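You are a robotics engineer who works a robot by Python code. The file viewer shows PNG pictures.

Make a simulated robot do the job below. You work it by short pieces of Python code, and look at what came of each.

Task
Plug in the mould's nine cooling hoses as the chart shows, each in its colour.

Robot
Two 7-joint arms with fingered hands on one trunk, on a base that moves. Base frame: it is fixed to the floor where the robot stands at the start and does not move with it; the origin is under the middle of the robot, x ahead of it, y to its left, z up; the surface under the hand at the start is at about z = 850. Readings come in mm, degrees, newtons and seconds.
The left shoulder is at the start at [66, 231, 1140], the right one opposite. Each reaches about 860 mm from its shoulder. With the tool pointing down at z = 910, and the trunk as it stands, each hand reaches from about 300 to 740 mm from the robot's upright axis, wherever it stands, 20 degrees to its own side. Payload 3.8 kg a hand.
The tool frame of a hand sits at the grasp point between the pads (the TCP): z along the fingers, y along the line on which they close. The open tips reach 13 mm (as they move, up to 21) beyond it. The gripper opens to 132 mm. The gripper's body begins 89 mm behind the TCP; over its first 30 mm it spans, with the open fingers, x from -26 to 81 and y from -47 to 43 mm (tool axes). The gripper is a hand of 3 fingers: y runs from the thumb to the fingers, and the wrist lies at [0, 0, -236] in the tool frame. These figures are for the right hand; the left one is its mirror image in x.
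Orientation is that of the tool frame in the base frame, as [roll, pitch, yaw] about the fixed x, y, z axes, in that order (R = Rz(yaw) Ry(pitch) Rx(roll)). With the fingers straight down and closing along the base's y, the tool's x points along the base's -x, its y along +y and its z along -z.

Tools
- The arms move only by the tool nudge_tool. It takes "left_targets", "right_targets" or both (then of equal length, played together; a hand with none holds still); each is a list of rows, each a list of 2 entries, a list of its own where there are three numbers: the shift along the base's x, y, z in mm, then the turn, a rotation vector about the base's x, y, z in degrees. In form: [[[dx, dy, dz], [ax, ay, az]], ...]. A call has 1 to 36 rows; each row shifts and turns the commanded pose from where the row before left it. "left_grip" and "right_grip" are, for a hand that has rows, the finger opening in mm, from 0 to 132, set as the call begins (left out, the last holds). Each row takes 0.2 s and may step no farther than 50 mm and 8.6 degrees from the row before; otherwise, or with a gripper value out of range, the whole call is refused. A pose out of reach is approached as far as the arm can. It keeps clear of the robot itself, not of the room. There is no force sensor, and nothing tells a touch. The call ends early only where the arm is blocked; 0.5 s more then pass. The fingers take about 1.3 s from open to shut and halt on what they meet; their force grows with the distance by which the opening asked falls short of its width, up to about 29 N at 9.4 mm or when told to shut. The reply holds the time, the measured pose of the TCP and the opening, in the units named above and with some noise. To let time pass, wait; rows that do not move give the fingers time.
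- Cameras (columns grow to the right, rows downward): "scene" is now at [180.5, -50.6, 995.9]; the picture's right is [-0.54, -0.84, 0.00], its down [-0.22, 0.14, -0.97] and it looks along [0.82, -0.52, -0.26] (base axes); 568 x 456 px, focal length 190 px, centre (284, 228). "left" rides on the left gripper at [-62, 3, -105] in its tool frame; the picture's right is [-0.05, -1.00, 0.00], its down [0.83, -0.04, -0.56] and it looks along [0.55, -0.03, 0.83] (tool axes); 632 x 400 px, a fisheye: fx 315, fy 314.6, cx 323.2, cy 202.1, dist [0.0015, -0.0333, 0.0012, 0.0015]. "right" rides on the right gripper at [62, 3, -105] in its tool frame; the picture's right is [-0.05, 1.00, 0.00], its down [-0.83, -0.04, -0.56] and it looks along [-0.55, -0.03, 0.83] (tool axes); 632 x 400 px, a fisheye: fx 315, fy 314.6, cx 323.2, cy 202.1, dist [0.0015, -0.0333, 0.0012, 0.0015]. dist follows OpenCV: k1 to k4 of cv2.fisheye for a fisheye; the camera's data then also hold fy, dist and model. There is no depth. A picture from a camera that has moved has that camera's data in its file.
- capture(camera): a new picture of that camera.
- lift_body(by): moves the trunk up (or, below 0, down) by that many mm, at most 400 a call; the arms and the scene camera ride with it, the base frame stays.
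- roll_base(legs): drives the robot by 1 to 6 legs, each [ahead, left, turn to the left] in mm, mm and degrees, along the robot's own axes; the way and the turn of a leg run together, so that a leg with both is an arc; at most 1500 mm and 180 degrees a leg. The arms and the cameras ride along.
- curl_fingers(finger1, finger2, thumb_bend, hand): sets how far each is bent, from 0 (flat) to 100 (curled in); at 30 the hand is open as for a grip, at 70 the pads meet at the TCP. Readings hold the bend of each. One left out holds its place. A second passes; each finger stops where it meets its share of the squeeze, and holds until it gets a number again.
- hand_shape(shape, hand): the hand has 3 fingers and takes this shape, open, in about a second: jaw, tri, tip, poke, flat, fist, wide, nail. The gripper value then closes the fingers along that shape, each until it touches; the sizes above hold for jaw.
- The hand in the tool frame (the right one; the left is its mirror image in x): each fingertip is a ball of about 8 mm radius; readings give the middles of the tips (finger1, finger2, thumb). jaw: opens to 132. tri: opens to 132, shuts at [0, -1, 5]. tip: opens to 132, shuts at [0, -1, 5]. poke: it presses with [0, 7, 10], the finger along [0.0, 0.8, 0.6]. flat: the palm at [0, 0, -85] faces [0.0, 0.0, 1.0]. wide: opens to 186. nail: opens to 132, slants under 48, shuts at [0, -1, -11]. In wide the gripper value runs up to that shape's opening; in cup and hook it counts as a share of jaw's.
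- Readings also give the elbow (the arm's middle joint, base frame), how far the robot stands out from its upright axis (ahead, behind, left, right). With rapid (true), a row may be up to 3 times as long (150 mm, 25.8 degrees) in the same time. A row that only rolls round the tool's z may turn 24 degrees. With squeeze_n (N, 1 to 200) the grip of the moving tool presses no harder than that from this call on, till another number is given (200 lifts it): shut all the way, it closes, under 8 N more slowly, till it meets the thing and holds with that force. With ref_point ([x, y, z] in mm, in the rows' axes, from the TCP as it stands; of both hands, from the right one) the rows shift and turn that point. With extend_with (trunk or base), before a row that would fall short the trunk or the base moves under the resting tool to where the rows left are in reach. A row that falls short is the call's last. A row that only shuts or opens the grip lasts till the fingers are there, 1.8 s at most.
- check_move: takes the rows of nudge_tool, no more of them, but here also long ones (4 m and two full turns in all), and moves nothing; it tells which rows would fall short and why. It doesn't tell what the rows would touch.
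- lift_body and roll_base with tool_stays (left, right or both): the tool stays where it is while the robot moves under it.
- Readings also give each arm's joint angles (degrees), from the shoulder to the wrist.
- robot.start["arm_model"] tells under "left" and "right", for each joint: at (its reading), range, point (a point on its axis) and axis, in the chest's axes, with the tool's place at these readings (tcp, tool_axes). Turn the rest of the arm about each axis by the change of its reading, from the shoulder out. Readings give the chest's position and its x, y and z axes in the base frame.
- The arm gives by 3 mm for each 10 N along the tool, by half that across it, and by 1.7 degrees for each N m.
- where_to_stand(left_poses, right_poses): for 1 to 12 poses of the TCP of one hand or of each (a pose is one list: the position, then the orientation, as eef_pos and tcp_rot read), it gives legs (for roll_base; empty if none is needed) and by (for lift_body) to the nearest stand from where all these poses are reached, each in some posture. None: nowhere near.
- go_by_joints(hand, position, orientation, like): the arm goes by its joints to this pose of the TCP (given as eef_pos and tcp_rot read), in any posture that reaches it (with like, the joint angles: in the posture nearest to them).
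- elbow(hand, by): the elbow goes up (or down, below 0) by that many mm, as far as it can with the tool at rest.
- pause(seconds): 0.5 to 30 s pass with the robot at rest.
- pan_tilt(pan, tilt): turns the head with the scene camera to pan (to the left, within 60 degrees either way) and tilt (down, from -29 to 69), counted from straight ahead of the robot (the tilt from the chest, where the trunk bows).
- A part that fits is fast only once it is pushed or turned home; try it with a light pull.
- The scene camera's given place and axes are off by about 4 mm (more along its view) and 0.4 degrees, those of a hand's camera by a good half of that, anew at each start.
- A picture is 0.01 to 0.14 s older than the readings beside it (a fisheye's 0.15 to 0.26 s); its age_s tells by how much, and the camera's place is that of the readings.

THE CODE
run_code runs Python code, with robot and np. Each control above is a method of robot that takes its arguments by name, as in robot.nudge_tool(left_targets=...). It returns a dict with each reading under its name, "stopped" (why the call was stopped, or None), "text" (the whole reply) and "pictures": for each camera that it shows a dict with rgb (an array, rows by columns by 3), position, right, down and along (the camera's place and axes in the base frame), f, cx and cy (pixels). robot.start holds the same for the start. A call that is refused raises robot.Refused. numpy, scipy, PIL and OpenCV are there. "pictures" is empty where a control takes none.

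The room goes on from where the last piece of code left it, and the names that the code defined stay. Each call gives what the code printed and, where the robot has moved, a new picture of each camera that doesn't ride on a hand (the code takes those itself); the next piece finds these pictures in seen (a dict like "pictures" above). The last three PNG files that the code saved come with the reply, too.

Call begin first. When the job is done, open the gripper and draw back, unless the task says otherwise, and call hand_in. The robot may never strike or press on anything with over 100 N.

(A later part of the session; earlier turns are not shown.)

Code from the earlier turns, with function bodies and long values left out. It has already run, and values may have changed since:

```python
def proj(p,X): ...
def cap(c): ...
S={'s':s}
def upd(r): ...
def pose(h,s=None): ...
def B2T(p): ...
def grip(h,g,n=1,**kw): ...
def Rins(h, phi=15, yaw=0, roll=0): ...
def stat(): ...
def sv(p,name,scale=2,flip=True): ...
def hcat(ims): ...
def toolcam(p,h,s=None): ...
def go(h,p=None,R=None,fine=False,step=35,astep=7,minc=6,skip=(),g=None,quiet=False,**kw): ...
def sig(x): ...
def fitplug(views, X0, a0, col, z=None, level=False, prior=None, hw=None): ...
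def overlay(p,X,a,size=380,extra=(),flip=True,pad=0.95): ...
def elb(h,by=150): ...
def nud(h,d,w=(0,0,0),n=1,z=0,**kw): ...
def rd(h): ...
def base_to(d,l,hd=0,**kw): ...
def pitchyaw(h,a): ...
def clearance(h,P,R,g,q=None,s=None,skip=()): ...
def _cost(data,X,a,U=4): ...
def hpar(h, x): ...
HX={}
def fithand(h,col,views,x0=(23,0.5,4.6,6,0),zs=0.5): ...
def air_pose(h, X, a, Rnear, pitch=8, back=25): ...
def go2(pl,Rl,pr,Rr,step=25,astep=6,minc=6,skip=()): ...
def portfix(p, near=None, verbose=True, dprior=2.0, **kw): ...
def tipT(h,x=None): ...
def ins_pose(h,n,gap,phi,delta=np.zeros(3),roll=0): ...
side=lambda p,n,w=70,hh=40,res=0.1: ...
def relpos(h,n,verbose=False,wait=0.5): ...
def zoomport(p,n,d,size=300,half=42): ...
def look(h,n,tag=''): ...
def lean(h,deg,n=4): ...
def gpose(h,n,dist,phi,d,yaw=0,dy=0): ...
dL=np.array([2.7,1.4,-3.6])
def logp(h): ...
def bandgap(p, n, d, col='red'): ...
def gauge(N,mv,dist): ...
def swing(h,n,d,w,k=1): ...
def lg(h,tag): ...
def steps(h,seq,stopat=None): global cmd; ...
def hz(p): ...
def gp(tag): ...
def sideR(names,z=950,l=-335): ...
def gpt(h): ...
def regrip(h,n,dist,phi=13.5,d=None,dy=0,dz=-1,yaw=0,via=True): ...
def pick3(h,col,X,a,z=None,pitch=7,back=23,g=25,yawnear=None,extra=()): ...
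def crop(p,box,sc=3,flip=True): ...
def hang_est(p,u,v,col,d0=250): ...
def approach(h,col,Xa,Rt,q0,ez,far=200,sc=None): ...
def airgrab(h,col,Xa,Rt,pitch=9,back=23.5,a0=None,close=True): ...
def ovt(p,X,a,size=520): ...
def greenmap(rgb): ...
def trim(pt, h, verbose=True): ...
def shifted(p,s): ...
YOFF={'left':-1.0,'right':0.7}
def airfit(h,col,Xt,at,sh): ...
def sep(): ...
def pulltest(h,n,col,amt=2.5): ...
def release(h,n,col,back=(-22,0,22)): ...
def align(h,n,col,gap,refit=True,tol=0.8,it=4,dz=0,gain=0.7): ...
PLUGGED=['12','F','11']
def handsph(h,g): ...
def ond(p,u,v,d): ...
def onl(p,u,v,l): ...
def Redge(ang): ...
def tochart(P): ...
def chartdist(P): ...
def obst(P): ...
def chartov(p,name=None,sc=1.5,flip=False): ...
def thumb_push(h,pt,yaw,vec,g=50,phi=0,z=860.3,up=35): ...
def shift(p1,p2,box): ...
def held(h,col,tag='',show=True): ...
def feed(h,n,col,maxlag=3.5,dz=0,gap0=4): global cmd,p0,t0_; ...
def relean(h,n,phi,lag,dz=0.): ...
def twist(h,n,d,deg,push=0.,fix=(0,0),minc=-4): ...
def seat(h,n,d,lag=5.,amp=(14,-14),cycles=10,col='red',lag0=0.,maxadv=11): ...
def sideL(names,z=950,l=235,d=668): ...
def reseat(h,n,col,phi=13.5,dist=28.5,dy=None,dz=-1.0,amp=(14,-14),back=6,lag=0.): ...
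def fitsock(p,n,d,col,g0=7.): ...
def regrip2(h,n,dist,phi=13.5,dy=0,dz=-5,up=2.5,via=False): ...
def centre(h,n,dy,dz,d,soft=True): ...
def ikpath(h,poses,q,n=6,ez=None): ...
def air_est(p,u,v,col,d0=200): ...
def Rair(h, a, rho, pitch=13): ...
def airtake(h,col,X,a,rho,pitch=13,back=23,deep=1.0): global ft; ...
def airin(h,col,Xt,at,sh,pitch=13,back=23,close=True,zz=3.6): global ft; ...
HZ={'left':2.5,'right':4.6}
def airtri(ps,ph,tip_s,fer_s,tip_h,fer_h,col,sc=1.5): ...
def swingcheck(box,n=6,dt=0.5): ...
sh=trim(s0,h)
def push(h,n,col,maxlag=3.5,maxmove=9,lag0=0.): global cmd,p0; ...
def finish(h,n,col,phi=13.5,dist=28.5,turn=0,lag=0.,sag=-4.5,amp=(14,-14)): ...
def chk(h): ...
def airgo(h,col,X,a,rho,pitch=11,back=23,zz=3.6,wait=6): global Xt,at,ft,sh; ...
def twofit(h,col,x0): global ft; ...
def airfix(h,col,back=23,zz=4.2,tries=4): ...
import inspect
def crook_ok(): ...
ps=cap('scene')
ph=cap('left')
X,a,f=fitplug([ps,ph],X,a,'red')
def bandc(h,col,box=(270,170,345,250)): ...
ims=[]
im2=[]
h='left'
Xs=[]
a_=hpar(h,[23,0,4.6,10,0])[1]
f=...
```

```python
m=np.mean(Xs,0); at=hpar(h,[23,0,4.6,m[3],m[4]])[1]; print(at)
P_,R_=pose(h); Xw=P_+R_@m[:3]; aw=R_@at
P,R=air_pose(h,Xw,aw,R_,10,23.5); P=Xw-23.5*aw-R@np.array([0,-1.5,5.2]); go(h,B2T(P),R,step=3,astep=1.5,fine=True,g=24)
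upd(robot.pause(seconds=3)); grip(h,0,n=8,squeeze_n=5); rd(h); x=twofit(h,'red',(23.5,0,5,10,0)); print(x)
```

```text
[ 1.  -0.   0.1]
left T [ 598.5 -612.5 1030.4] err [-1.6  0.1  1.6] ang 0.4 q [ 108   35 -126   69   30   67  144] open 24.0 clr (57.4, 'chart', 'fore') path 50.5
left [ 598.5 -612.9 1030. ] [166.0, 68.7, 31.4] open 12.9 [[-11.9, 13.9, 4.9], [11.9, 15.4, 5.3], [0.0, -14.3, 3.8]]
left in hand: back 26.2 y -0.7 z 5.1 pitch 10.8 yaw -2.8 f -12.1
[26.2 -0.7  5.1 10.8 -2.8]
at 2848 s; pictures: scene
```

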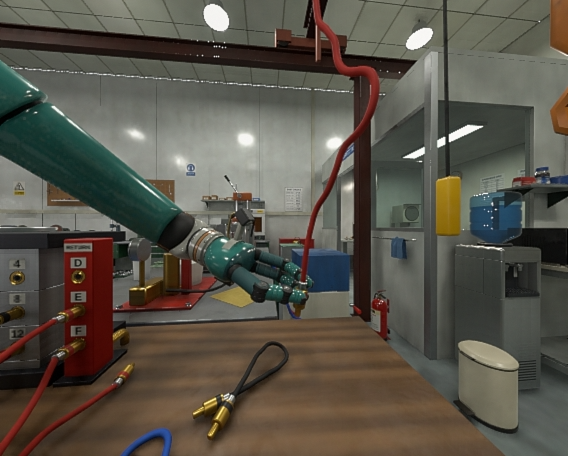

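```python
ims=[]
ok=airfix('left','red',back=23,zz=5.1); print(ok)
ims=[]
for i in range(3):
    held('left','red'); upd(robot.pause(seconds=4))
hcat(ims).save('v0.png')
```

```text
left in hand: back 22.7 y -1.2 z 5.3 pitch 11.9 yaw -3.8 f -11.8
13.3
left in hand: back 23.5 y -0.9 z 5.3 pitch 12.0 yaw -4.6 f -11.0
left [ 600.4 -611.8 1028.5] [166.0, 68.7, 31.4] open 12.0 [[-12.0, 13.3, 4.6], [12.3, 14.4, 5.4], [0.1, -12.8, 3.6]]
True
left in hand: back 23.7 y -0.9 z 5.5 pitch 11.3 yaw -4.7 f -13.5
  open 12.0 [[-12.0, 13.3, 4.6], [12.3, 14.4, 5.4], [0.1, -12.8, 3.6]]
left in hand: back 24.0 y -0.8 z 5.5 pitch 11.3 yaw -4.8 f -13.2
  open 12.0 [[-12.0, 13.3, 4.6], [12.3, 14.4, 5.4], [0.1, -12.8, 3.6]]
left in hand: back 24.1 y -0.9 z 5.7 pitch 11.4 yaw -4.8 f -13.9
  open 12.0 [[-12.0, 13.3, 4.6], [12.3, 14.4, 5.4], [0.1, -12.8, 3.6]]
at 2873 s; pictures: scene, v0.png
```

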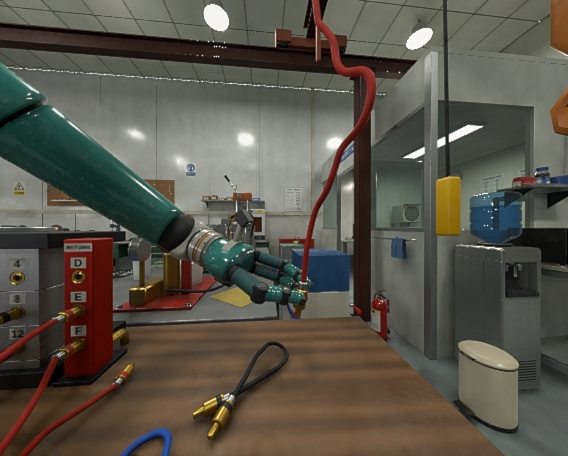

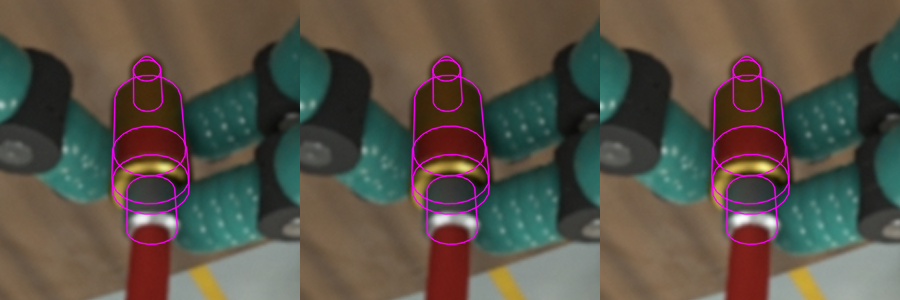

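```python
go2(np.array([595,-500,1120.]),Rins('left',-25,-5,-25),np.array([610,-650,1440.]),Rins('right',38,8),step=14,astep=4)
elb('left',120); chk('left'); chk('right')
go2(np.array([600,-390,1340.]),Rins('left',27,-8),np.array([600,-680,1370.]),Rins('right',33,8),step=14,astep=4)
ims=[]; held('left','red'); held('right','red')
base_to(136,-185,0); held('left','red'); held('right','red'); hcat(ims).save('v0.png'); stat()
ps=cap('scene'); chartov(ps,'s.png')
```

```text
left T [ 595.4 -500.1 1120.1] q [ 124   38 -123   60  -10   91  107] open 12.0 clr (158.2, 'chart', 'mj')
right T [ 611.7 -649.  1440.6] q [152  53 -95  72 -66  87 132] open 11.3 clr (206.4, 'other wrist', 'tip')
left elbow [ 429.3 -317.3 1381.3] q [ 130   33 -138   60    2   90  100] None
left T [ 595.2 -389.  1338.6] q [ 154   66 -111   90  -57   81  130] open 12.0 clr (189.7, 'other mj', 'mj')
right T [ 601.9 -679.8 1368.3] q [149  62 -98  87 -65  83 136] open 11.3 clr (189.7, 'other mj', 'mj')
left in hand: back 24.0 y -1.1 z 5.7 pitch 14.4 yaw -6.4 f -9.5
  open 12.0 [[-12.0, 13.9, 5.4], [12.3, 14.4, 5.4], [-0.3, -12.1, 3.0]]
right in hand: back 26.6 y 2.5 z 5.0 pitch 21.5 yaw -5.1 f -4.2
  open 11.3 [[11.9, 11.9, 4.9], [-11.8, 14.7, 5.5], [0.3, -12.4, 2.7]]
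base [ 135.  -191.1   -0.6] None
left in hand: back 21.3 y -0.3 z 5.9 pitch 14.8 yaw -6.0 f -7.9
  open 12.0 [[-12.6, 13.0, 4.3], [12.3, 14.4, 5.4], [-0.3, -12.1, 3.0]]
right in hand: back 26.9 y 2.9 z 5.5 pitch 21.2 yaw -5.1 f -5.1
  open 11.3 [[11.9, 11.9, 4.9], [-11.8, 14.7, 5.5], [0.3, -12.4, 2.7]]
t 2888.0 base [ 135.  -190.9   -0.6] chest [ 116.4 -187.8 1185. ]
  left [ 600.9  -21.9 1340.6] q [154.0, 66.1, -110.5, 90.2, -57.1, 80.9, 130.3] elbow [ 291.   199.1 1466.9] open 12.0 clear 322
  right [ 608.2 -311.5 1370.8] q [148.8, 61.7, -97.9, 87.2, -64.6, 82.8, 136.4] elbow [ 309.8 -555.  1465. ] open 11.3 clear 358
at 2888 s; pictures: scene, v0.png
```

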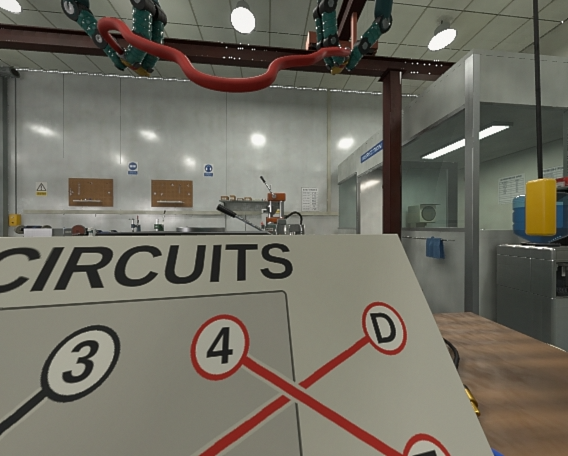

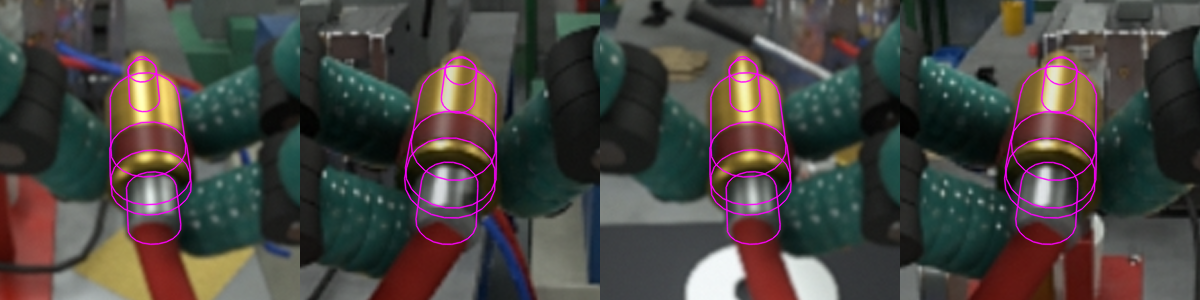

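```python
HX['left']=np.array([24,-0.9,5.5,11.4,-4.8]); HX['right']=np.array([24.1,2.7,5,10.8,-4.8])
go2(np.array([638,0,1210.]),Rins('left',22,-8),np.array([638,-300,1220.]),Rins('right',22,8),step=14,astep=4)
elb('left',100); elb('right',100); chk('left'); chk('right')
ps=cap('scene'); chartov(ps,'c.png') ; sv(cap('left'),'l.png',1.2); sv(cap('right'),'r.png',1.2)
```

```text
left T [ 633.3    0.6 1218.6] q [ 144   68 -116   99  -63   69  132] open 12.0 clr (108.4, 'top', 'tip')
right T [ 633.2 -300.2 1229.8] q [ 138   58 -102   94  -66   74  140] open 11.3 clr (138.0, 'red', 'tip')
left elbow [ 285.   155.5 1487.7] q [ 162   56 -145   98  -42   54  118] None
right elbow [ 293.7 -469.9 1504.4] q [ 162   45 -142   93  -34   54  121] None
at 2894 s; pictures: scene, l.png, r.png
```

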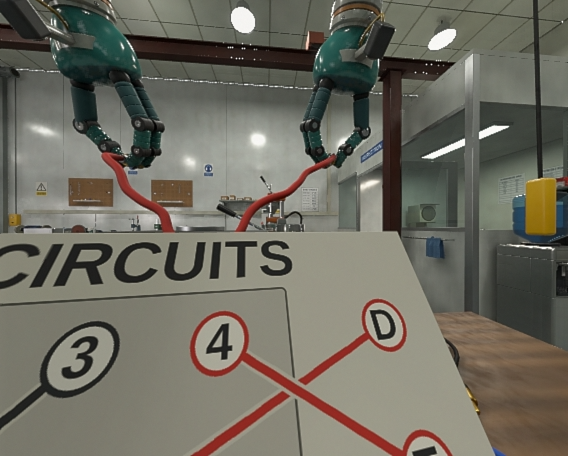

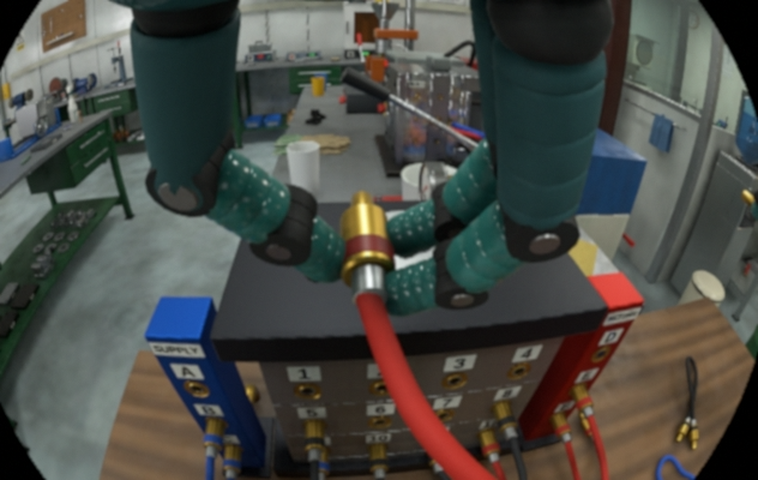

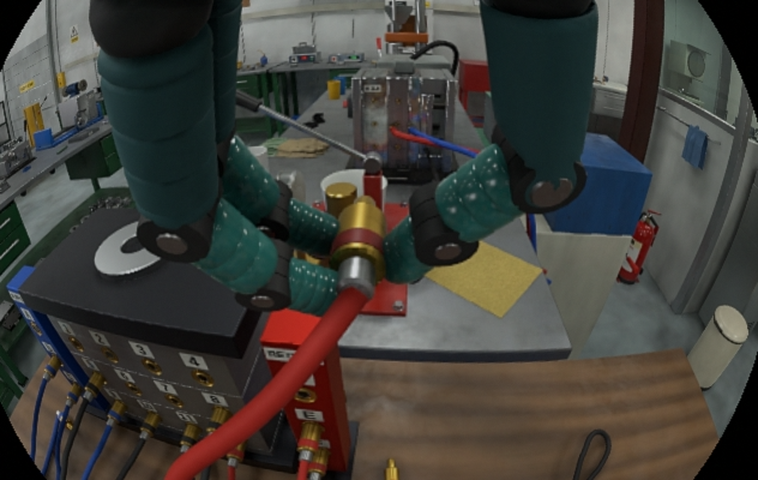

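```python
go2(np.array([635,-60,1080.]),Rins('left',15,0),np.array([630,-320,1110.]),Rins('right',15,8),step=12,astep=4)
elb('left',100); elb('right',100)
ims=[]; held('left','red'); held('right','red'); hcat(ims).save('v0.png')
chartov(cap('scene')).save('c.png'); sv(cap('left'),'l.png',1.5)
```

```text
left T [ 637.7  -60.  1080.4] q [ 148   50 -132  103  -56   52  146] open 12.3 clr (34.9, 'top', 'tip')
right T [ 632.5 -319.5 1107.5] q [ 150   52 -132  101  -51   54  133] open 11.2 clr (65.8, 'red', 'tip')
left elbow [ 369.5   85.5 1454.3] q [ 153   43 -144  102  -41   44  136] None
right elbow [ 352.2 -472.5 1463.6] q [ 155   44 -144  100  -38   46  124] None
left in hand: back 23.3 y -1.1 z 6.0 pitch 15.4 yaw -7.0 f -9.6
  open 12.3 [[-12.6, 13.0, 4.3], [12.3, 14.4, 5.4], [-0.3, -12.1, 3.0]]
right in hand: back 30.0 y 4.4 z 4.9 pitch 20.9 yaw -5.8 f -9.7
  open 11.2 [[11.9, 11.9, 4.9], [-11.8, 14.7, 5.5], [0.3, -12.4, 2.7]]
at 2900 s; pictures: scene, v0.png, c.png, l.png
```

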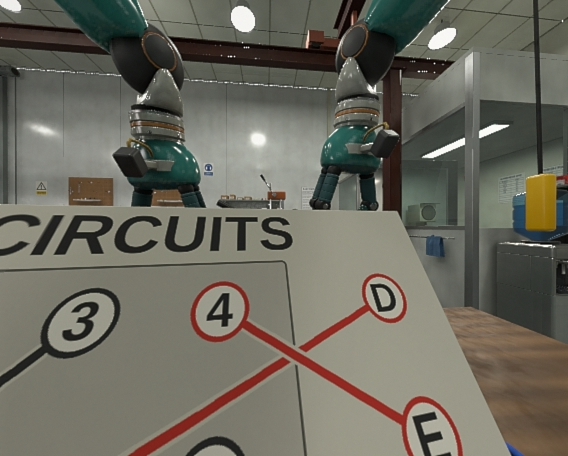

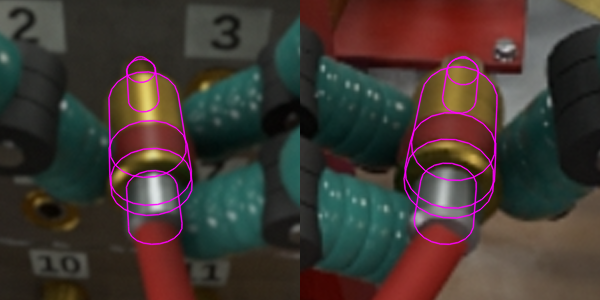

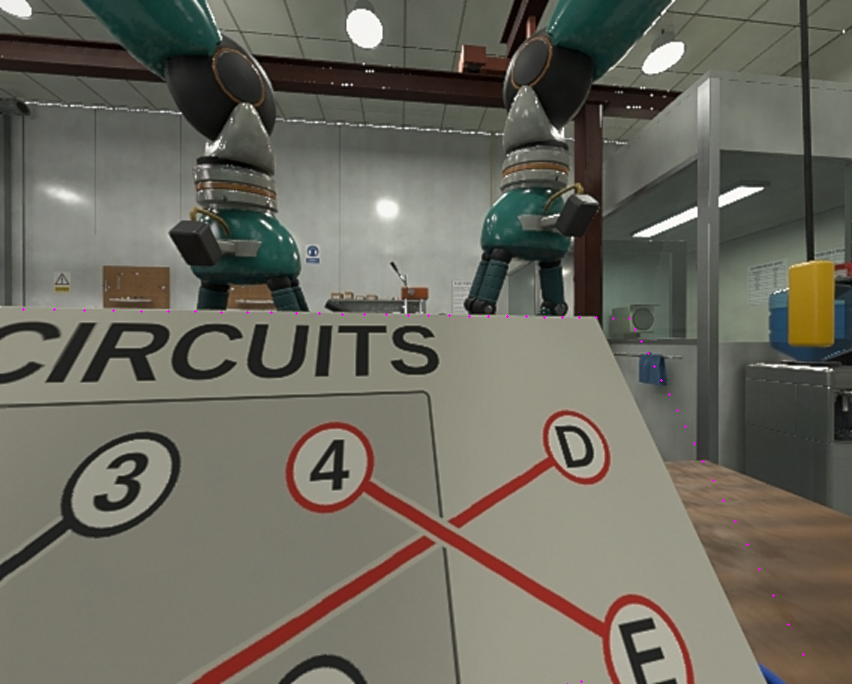

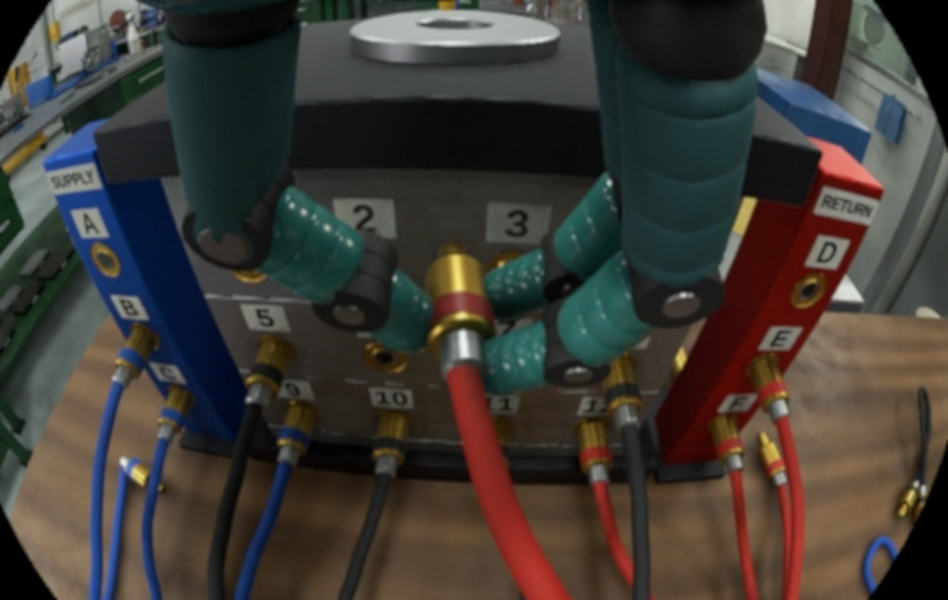

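```python
print(dL)
h='left'; n='7'
P,R=ins_pose(h,n,20,16.0,dL); print(P)
go(h,P+[-6,0,25],R,step=12); elb(h,80); go(h,P,R,step=8,fine=True)
ims=[]; held(h,'red'); p,d=align(h,n,'red',17,refit=False,it=2); ims.append(zoomport(p,n,d,300)); hcat(ims).save('v0.png'); sv(p,'l.png',1.5)
```

```text
[ 2.7  1.4 -3.6]
[644.6 -80.5 977.8]
left T [ 637.4  -78.9 1009.8] err [-1.2  1.6  7. ] ang 0.3 q [ 143   42 -139  105  -57   36  144] open 12.3 clr (45.0, 'top', 'box') path 37.3
left elbow [ 397.    70.9 1429.3] q [ 145   39 -143  104  -51   33  140] None
left T [646.5 -81.8 979.2] err [ 1.9 -1.2  1.4] ang 0.3 q [ 135   38 -139  101  -59   32  144] open 12.3 clr (23.8, 'plug8', 'dj') path 24.7
left in hand: back 20.7 y -1.6 z 6.0 pitch 19.7 yaw -5.7 f -7.2
  open 12.3 [[-12.1, 12.5, 3.4], [11.5, 15.0, 5.4], [-0.3, -12.1, 3.0]]
 gap 17 err [-3.3 -1.9 -0.6] axis [99.7 -2.4 -6.8] d [ 2.2  1.7 -4.4] 4
 gap 17 err [-2.  -0.5 -4.2] axis [99.7 -2.4 -6.8] d [ 3.   1.6 -2.8] 4
 gap 17 err [-1.9  0.4  0.1] axis [99.7 -2.4 -6.8] d [ 3.2  0.9 -2.4] 4
at 2912 s; pictures: scene, v0.png, l.png
```

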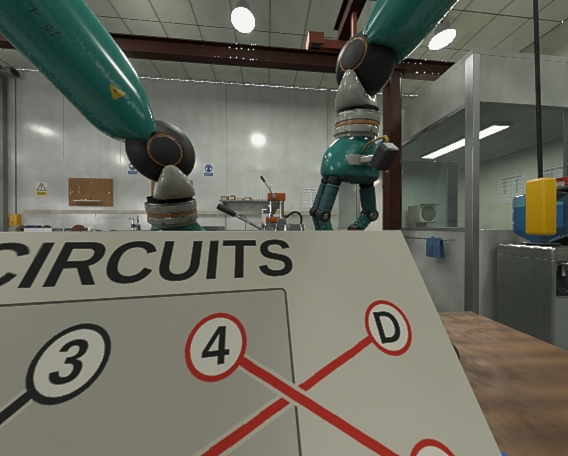

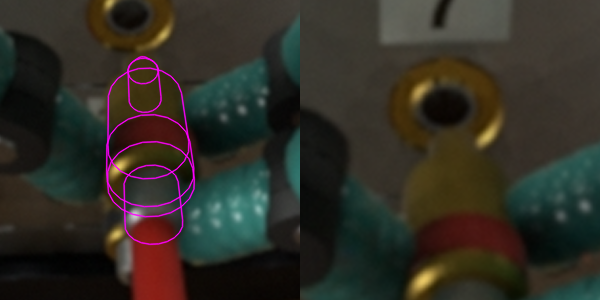

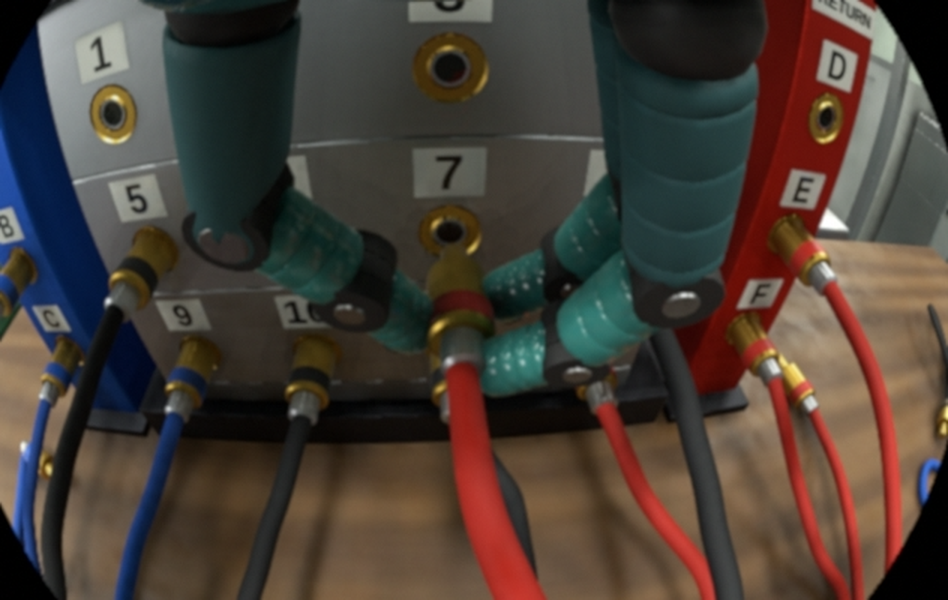

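```python
p=cap('left'); v=toolcam(p,'left'); v=dict(v); v['rgb']=np.clip(255*(v['rgb']/255.)**0.7*1.15,0,255).astype(np.uint8)
ims=[crop(v,(270,150,345,270),4)]
for x in [HX['left'],[23.3,-1.1,5.5,15.4,-6],[22.5,-1.1,4.5,17,-6]]:
    Xh,ah=hpar('left',np.array(x,float)); ims.append(overlay(v,Xh,ah,480,pad=0.7))
hcat(ims).save('v0.png'); rd('left')
```

```text
left [648.9 -80.2 981.8] [179.8, -15.8, -27.6] open 12.3 [[-12.1, 12.5, 3.4], [11.5, 15.0, 5.4], [-0.3, -12.1, 3.0]]
at 2912 s; pictures: v0.png
```

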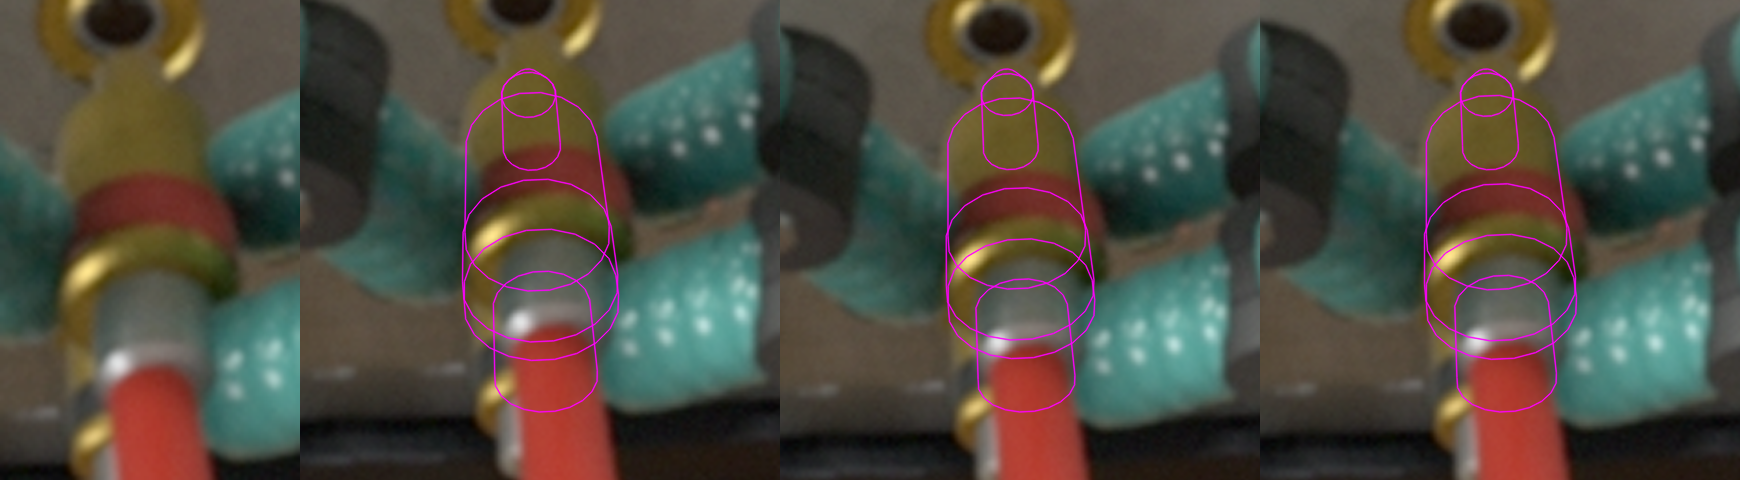

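```python
ims=[]; res=[]
for x0 in [(25,-0.3,5,17,-6),(24,-0.3,4,15,-7)]:
    HZ['left']=x0[2]; Xh,ah=fithand('left','red',[v],x0=x0); res.append(HX['left'].copy()); ims.append(overlay(v,Xh,ah,480,pad=0.7))
for x in [(25,-0.2,5,17,-7.5),(24.3,-0.2,4,17.5,-7.5)]:
    Xh,ah=hpar('left',np.array(x,float)); ims.append(overlay(v,Xh,ah,480,pad=0.7))
hcat(ims).save('v0.png')
```

```text
left in hand: back 26.2 y -0.7 z 5.1 pitch 21.2 yaw -5.3 f -7.1
left in hand: back 25.4 y -0.6 z 4.2 pitch 21.5 yaw -5.3 f -6.8
at 2912 s; pictures: v0.png
```

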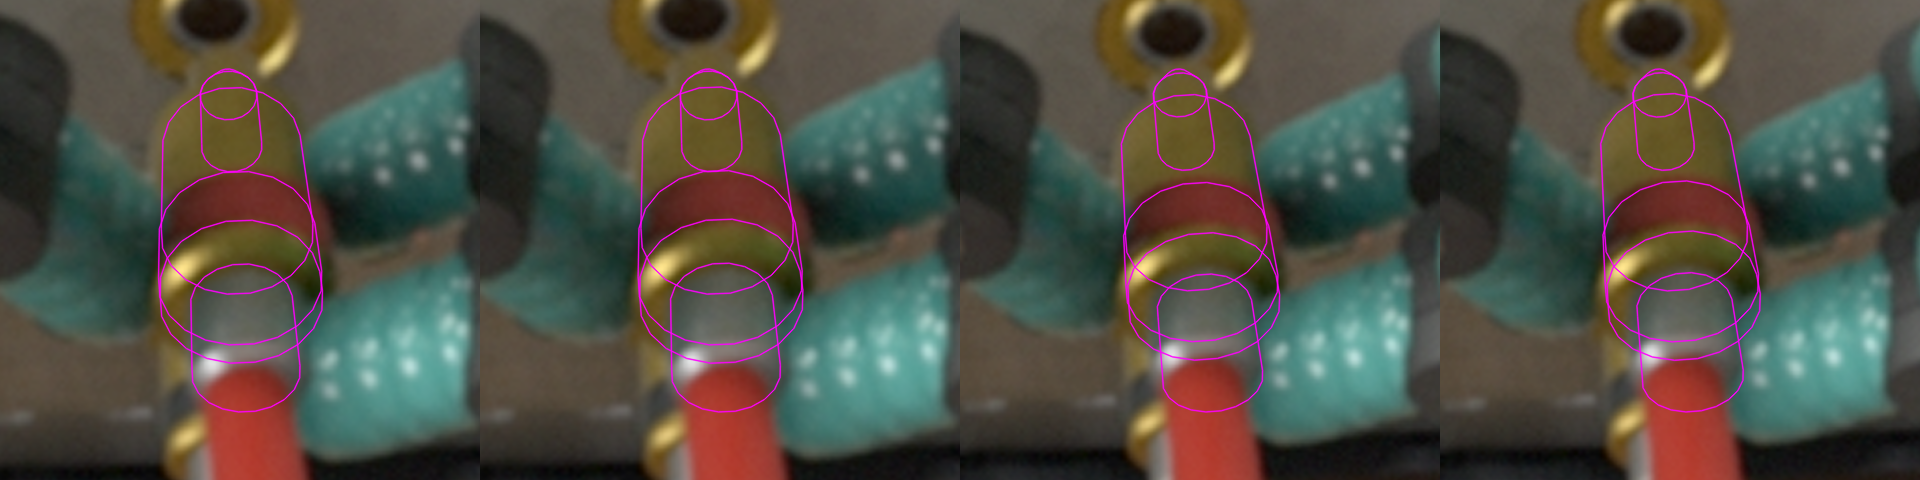

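```python
HX['left']=np.array([23.8,-0.6,3.2,16.5,-6.5]); HZ['left']=3.2
Xh,ah=hpar('left',HX['left']); ims=[overlay(v,Xh,ah,300,pad=0.7)]
lag,g_,d=feed('left','7','red'); hcat(ims).save('v0.png'); rd('left')
```

```text
gap 4 err [-11.5  -0.4   6.6] axis [100.   -1.   -1.1] d [ 3.1  1.2 -3.1] 4
 gap 4 err [-0.3  2.   1.4] axis [100.   -1.   -1.1] d [ 3.6  1.  -3. ] 4
 gap 4 err [ 0.6 -0.4  0.1] axis [100.   -1.   -1.1] d [ 3.7  1.9 -3.7] 4
depth/lag -1.2/-0.2 2.2/-1.5 1.1/1.5 1.2/3.4 1.3/4.6
fed grasp pt - port [-36.   -1.   -3.1] lean 15.6 open 12.9 [[-12.1, 13.0, 5.3], [11.5, 15.0, 5.4], [-0.3, -12.1, 3.0]]
bandgap 16.9 [(14.1, 'top', 'box'), (15.5, 'mould', 'tip')]
left [667.4 -81.4 973.8] [179.8, -15.7, -27.7] open 12.9 [[-12.1, 13.0, 5.3], [11.5, 15.0, 5.4], [-0.3, -12.1, 3.0]]
at 2918 s; pictures: scene, v0.png
```

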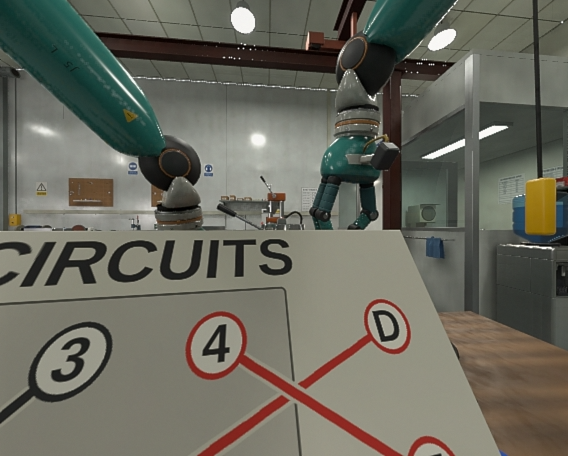

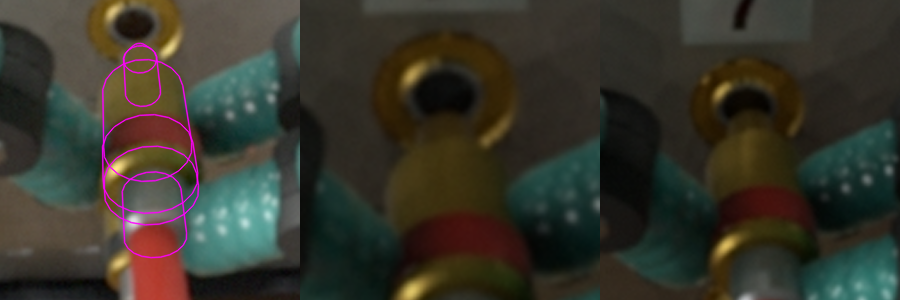

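```python
nud('left',[-lag-1.0,0,0],n=2); nud('left',[0,0.3,2.8],n=1,z=1)
ims=[]; look('left','7'); lag,g_,d=push('left','7','red',maxmove=11); hcat(ims).save('v0.png'); rd('left')
```

```text
grasp pt - port [-36.9   1.1  -1.8] lean 15.8 open 12.9 [[-12.1, 13.0, 5.3], [11.5, 15.0, 5.4], [-0.3, -12.1, 3.0]]
moved/lag 1.3/0.5 2.7/0.9 4.5/0.9 5.4/1.8 8.0/1.0 8.7/2.1 8.8/3.2 8.8/4.4
fed grasp pt - port [-28.5  -2.5  -0.6] lean 15.6 open 13.0 [[-12.1, 13.0, 5.3], [11.5, 15.0, 5.4], [-0.3, -12.1, 3.0]]
bandgap 4.0 [(6.3, 'top', 'box'), (7.6, 'mould', 'tip')]
left [675.3 -81.  976.8] [179.8, -15.7, -27.5] open 13.0 [[-12.1, 13.0, 5.3], [11.5, 15.0, 5.4], [-0.3, -12.1, 3.0]]
at 2925 s; pictures: scene, v0.png
```

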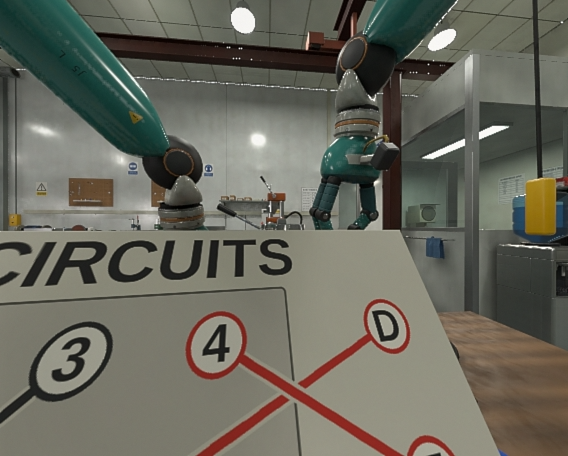

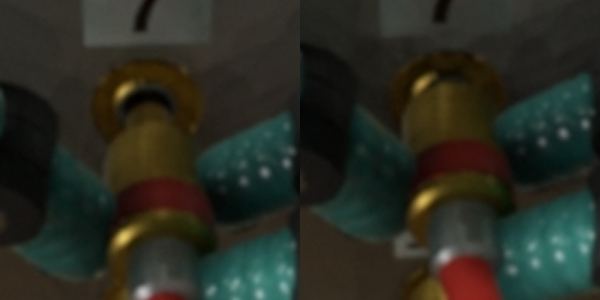

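```python
ims=[]; g_,p,d=relean('left','7',17.2,lag)
adv=seat('left','7',None,col='red',maxadv=8.5,lag0=1.0)
g_,p,d=look('left','7'); print('bandgap %.1f'%bandgap(p,'7',d,'red'),clearance('left',*pose('left'),12,S['s']['left_joint angles'],S['s'],('table',))[:2]); hcat(ims).save('v0.png'); chk('right')
```

```text
leaned grasp pt - port [-27.8  -2.6  -1.1] lean 17.1 open 11.9 [[-12.0, 14.9, 4.9], [11.6, 15.6, 4.6], [-0.3, -12.6, 2.0]]
pushed 0.3 1.5(1.3,1.8) 1.9(0.8,0.2) 3.1(1.5,1.6) 3.3(2.2,0.7) 4.4(2.0,2.5) 4.8(1.7,1.2) 5.4(2.6,2.3) 6.7(2.2,0.0) 6.1(1.7,0.6) 6.7(1.4,0.8) end 7.7 lag 4.0
 grasp pt - port [-21.5   1.6  -0.6] lean 17.5 open 12.7 [[-12.0, 14.9, 4.9], [11.6, 16.6, 6.1], [0.4, -11.1, 1.5]]
bandgap -2.8 [(0.1, 'mould', 'tip'), (2.5, 'top', 'box')]
at 2953 s; pictures: scene, v0.png
```

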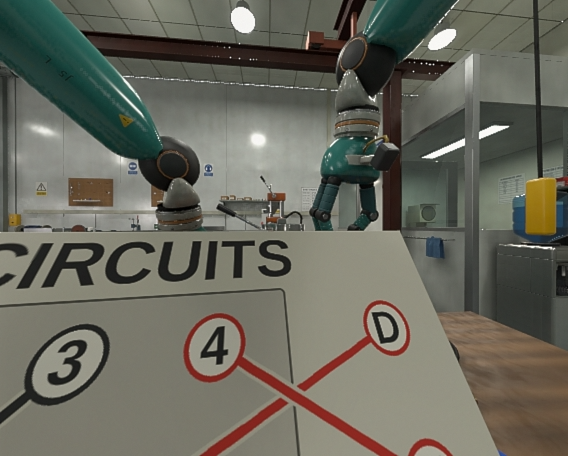

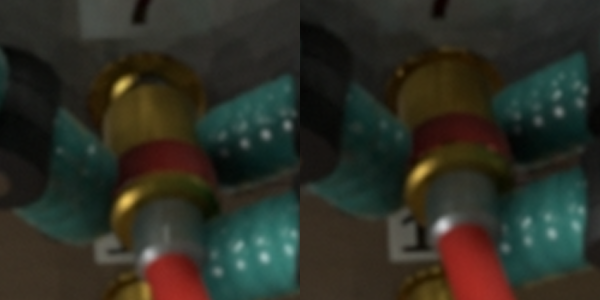

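```python
ims=[]; pulltest('left','7','red'); p=release('left','7','red'); PLUGGED.append('7')
nud('left',[-15,10,50],n=3); go('left',np.array([620,20,1200.]),Rins('left',15,0),step=25)
held('right','red'); hcat(ims).save('v0.png'); sv(cap('right'),'r.png',1.5)
```

```text
pull: moved 0.2 of 2.5 bandgap -2.9
released: bandgap -1.6
left T [ 619.2   18.5 1197.9] err [-0.8 -1.5 -2.1] ang 0.4 q [ 147   66 -121   97  -57   73  136] open 28.3 clr (95.0, 'top', 'tip') path 36.9
right in hand: back 28.3 y 2.9 z 5.3 pitch 22.8 yaw -6.1 f -12.3
  open 11.2 [[11.9, 11.9, 4.9], [-11.8, 14.7, 5.5], [0.3, -12.4, 2.7]]
at 2962 s; pictures: scene, v0.png, r.png
```

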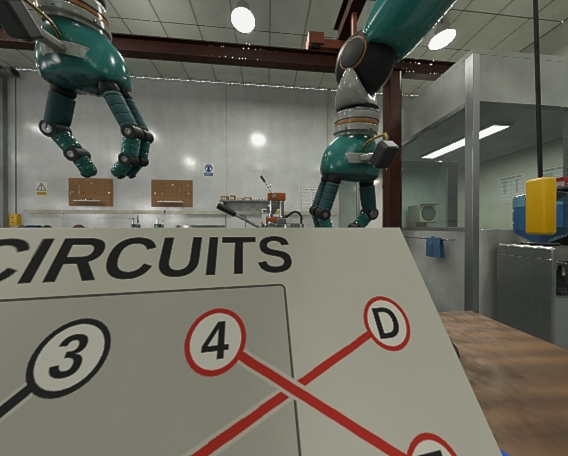

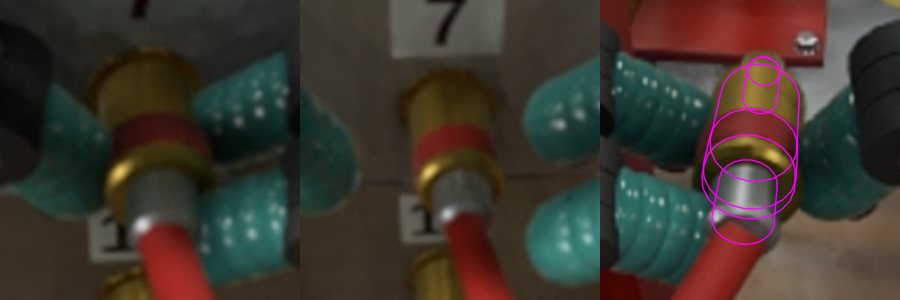

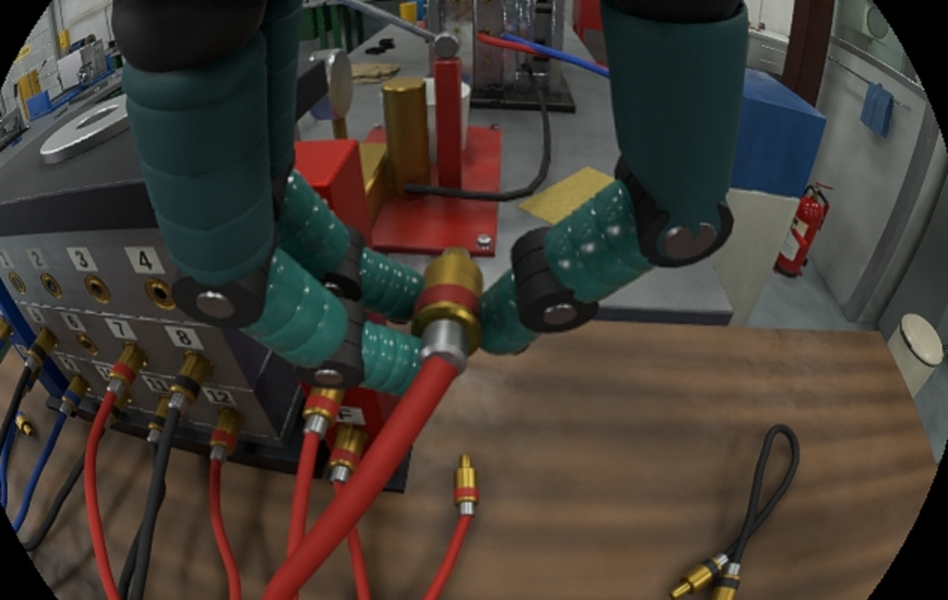

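```python
h='right'; n='D'
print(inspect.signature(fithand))
v=toolcam(cap(h),h); ims=[]
for z0 in [5,2.5,0]:
    HZ[h]=z0; Xh,ah=fithand(h,'red',[v],x0=(24+z0*0.5,2.7,z0,21,-6)); ims.append(overlay(v,Xh,ah,480,pad=0.7))
hcat(ims).save('v0.png')
```

```text
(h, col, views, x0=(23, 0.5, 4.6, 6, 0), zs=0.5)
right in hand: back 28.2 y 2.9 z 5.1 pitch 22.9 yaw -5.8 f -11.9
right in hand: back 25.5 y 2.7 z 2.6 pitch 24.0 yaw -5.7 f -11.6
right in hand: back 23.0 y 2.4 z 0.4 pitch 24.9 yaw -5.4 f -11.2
at 2962 s; pictures: v0.png
```

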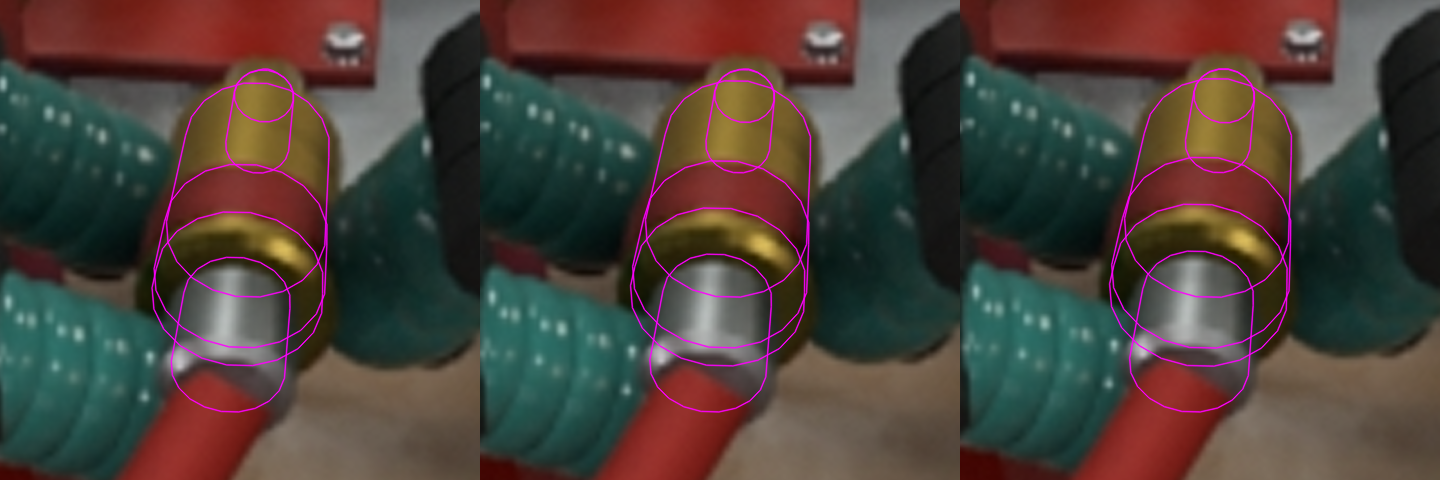

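```python
go('right',np.array([610,-290,1185.]),Rins('right',15,20),step=12)
upd(robot.pause(seconds=0.6)); ps=cap('scene'); uv=proj(ps,pose('right')[0]); print(uv)
u,v_=int(uv[0]),int(uv[1]); crop(ps,(u-35,v_-40,u+35,v_+30),9,flip=False).save('s.png')
s0=toolcam(ps,'right'); sh=trim(s0,'right'); vt=toolcam(cap('right'),'right'); ft=np.array(S['s']['right_fingertips'])
ims=[]
for x0 in [(24,2.7,5,20,-6),(15,2.7,-8,25,-6)]:
    X0,a0=hpar('right',np.array(x0,float)); Xt,at,f=fitplug([shifted(s0,sh),vt],X0,a0,'red'); print(Xt,pitchyaw('right',at),f)
    ims+=[ovt(shifted(s0,sh),Xt,at,400),ovt(vt,Xt,at,400)]
hcat(ims).save('v0.png')
```

```text
right T [ 605.3 -291.7 1191.8] err [-4.7 -1.7  6.8] ang 0.4 q [ 153   53 -126   97  -44   62  119] open 11.2 clr (111.2, 'chart', 'tip') path 64.7
[331.9 173.6]
trim -0.75 -1.75 0.66
[-23.4   1.2  11.5] (np.float64(21.194552232226076), np.float64(-6.515496724719372)) -7.772042981620532
[-18.6   1.8   7.6] (np.float64(25.739516454882178), np.float64(-5.043171759393421)) -8.427174408836446
at 2965 s; pictures: scene, s.png, v0.png
```

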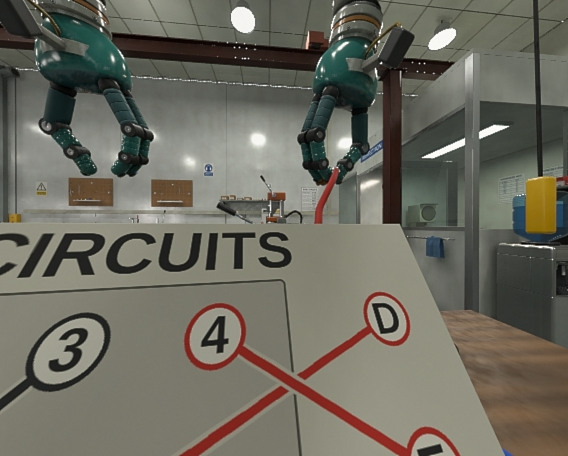

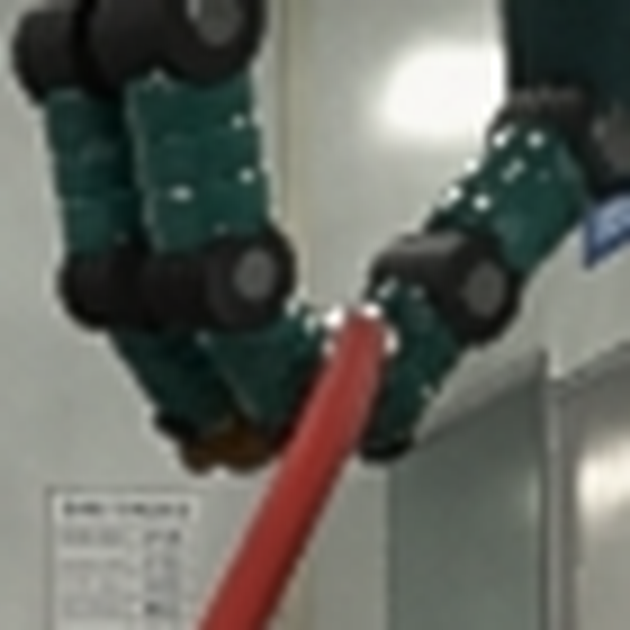

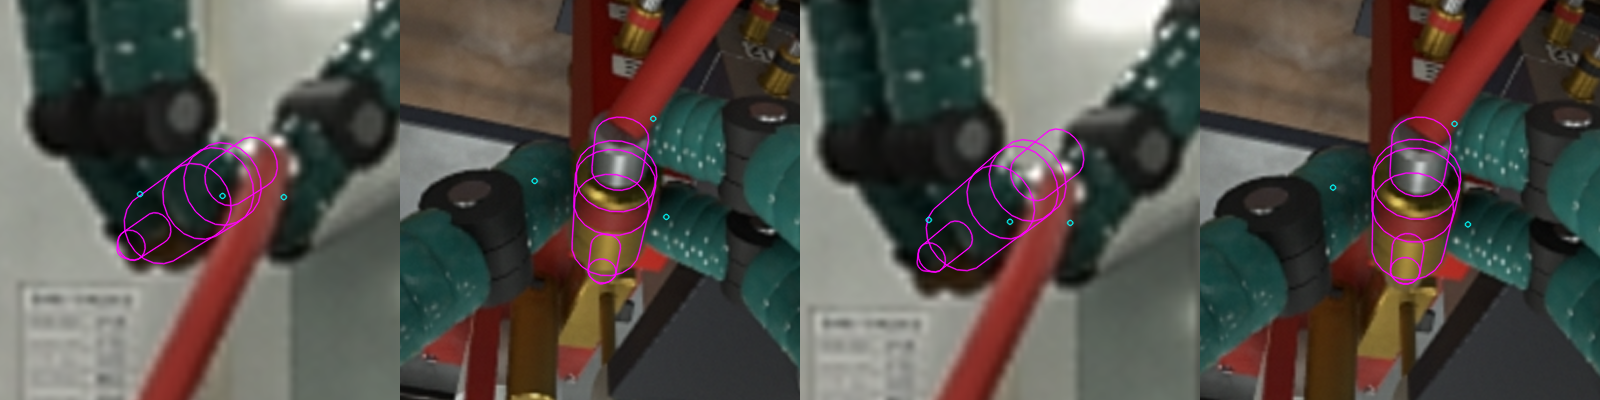

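```python
h='right'; n='D'; HZ[h]=2.6; HX[h]=np.array([25.3,2.7,2.6,21.8,-5.8])
P,R=ins_pose(h,n,20,20.5); print(P)
go(h,P+[-8,-5,45],R,step=14); elb(h,80); go(h,P,R,step=8,fine=True)
ims=[]; p=cap(h); Xh,ah=hpar(h,HX[h]); ims.append(overlay(toolcam(p,h),Xh,ah,300,pad=0.8))
p,d=align(h,n,'red',17,refit=False,it=2); ims.append(zoomport(p,n,d,300))
lag,g_,d=feed(h,n,'red'); hcat(ims).save('v0.png'); rd(h)
```

```text
[ 641.1 -238.8 1039.3]
right T [ 635.3 -243.8 1083.4] err [ 2.2  0.  -0.9] ang 0.3 q [ 147   40 -130  101  -57   44  150] open 10.9 clr (46.0, 'top', 'dj') path 46.1
right elbow [ 347.9 -394.2 1472.7] q [ 153   30 -143  100  -36   34  135] None
right T [ 641.5 -239.2 1039.7] err [ 0.4 -0.4  0.4] ang 0.5 q [ 146   30 -140  100  -48   33  145] open 10.9 clr (31.7, 'chart', 'cam') path 30.9
 gap 17 err [-2.1  0.2  0.2] axis [100.    0.4  -2.5] d [-0.5 -0.5  0. ] 4
 gap 4 err [-14.5   1.2   2.9] axis [100.    0.4  -2.5] d [-0.5 -1.  -1.7] 3
 gap 4 err [ 0.6 -0.  -0.3] axis [100.    0.4  -2.5] d [ 0.   0.  -0.3] 3
depth/lag -1.8/0.4 -1.0/1.6 3.6/-1.0 5.3/-0.7 6.6/0.0 7.7/1.0 9.8/0.8
fed grasp pt - port [-29.4  -3.3  -1.5] lean 20.1 open 11.0 [[12.3, 12.1, 5.7], [-11.8, 14.7, 5.5], [0.3, -12.4, 2.7]]
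bandgap 5.1 [(11.6, 'red', 'tip'), (18.3, 'top', 'md')]
right [ 671.  -239.  1037.3] [-179.6, 20.2, 165.6] open 11.0 [[12.3, 12.1, 5.7], [-11.8, 14.7, 5.5], [0.3, -12.4, 2.7]]
at 2979 s; pictures: scene, v0.png
```

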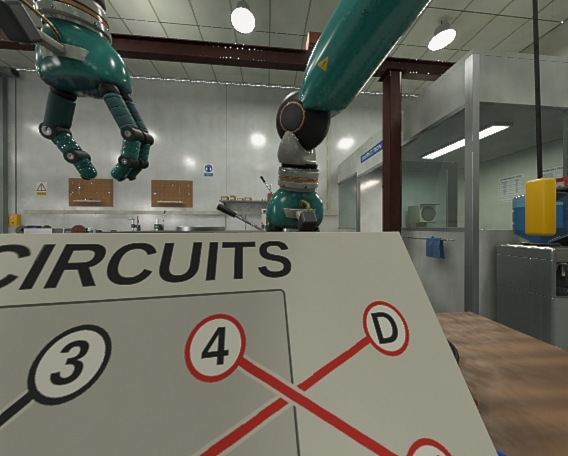

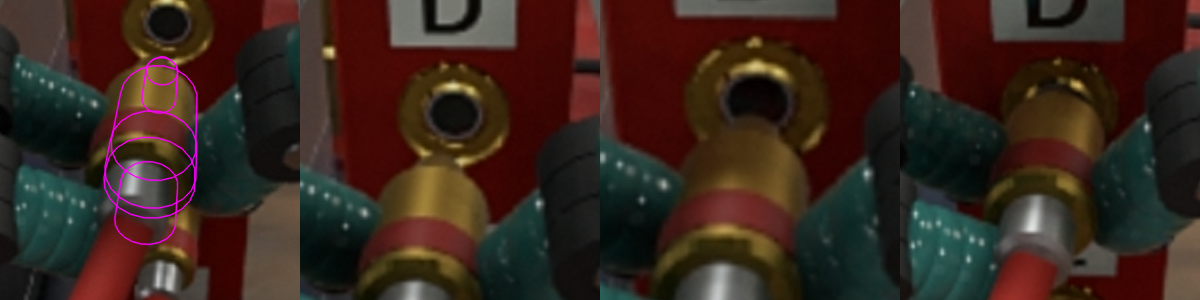

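```python
ims=[]
adv=seat(h,n,None,col='red',maxadv=9.5,lag0=lag)
g_,p,d=look(h,n); print('bandgap %.1f'%bandgap(p,n,d,'red'),clearance(h,*pose(h),12,S['s'][h+'_joint angles'],S['s'],('table',))[:2]); hcat(ims).save('v0.png')
```

```text
TROUBLE 10.4
pushed 5.7 6.2(-1.0,0.5) 6.6(0.4,1.3) 7.1(0.7,-0.5) 7.9(-0.9,0.4) 9.2(-0.2,-0.6) 9.1(-1.3,-0.1) 9.9(-0.4,-1.1) end 10.1 lag 4.1
 grasp pt - port [-19.   -6.   -2.3] lean 20.1 open 10.3 [[12.0, 11.5, 4.4], [-11.9, 14.9, 6.1], [0.1, -10.4, 3.5]]
bandgap -3.6 [(1.2, 'red', 'tip'), (8.7, 'top', 'mj')]
at 2998 s; pictures: scene, v0.png
```

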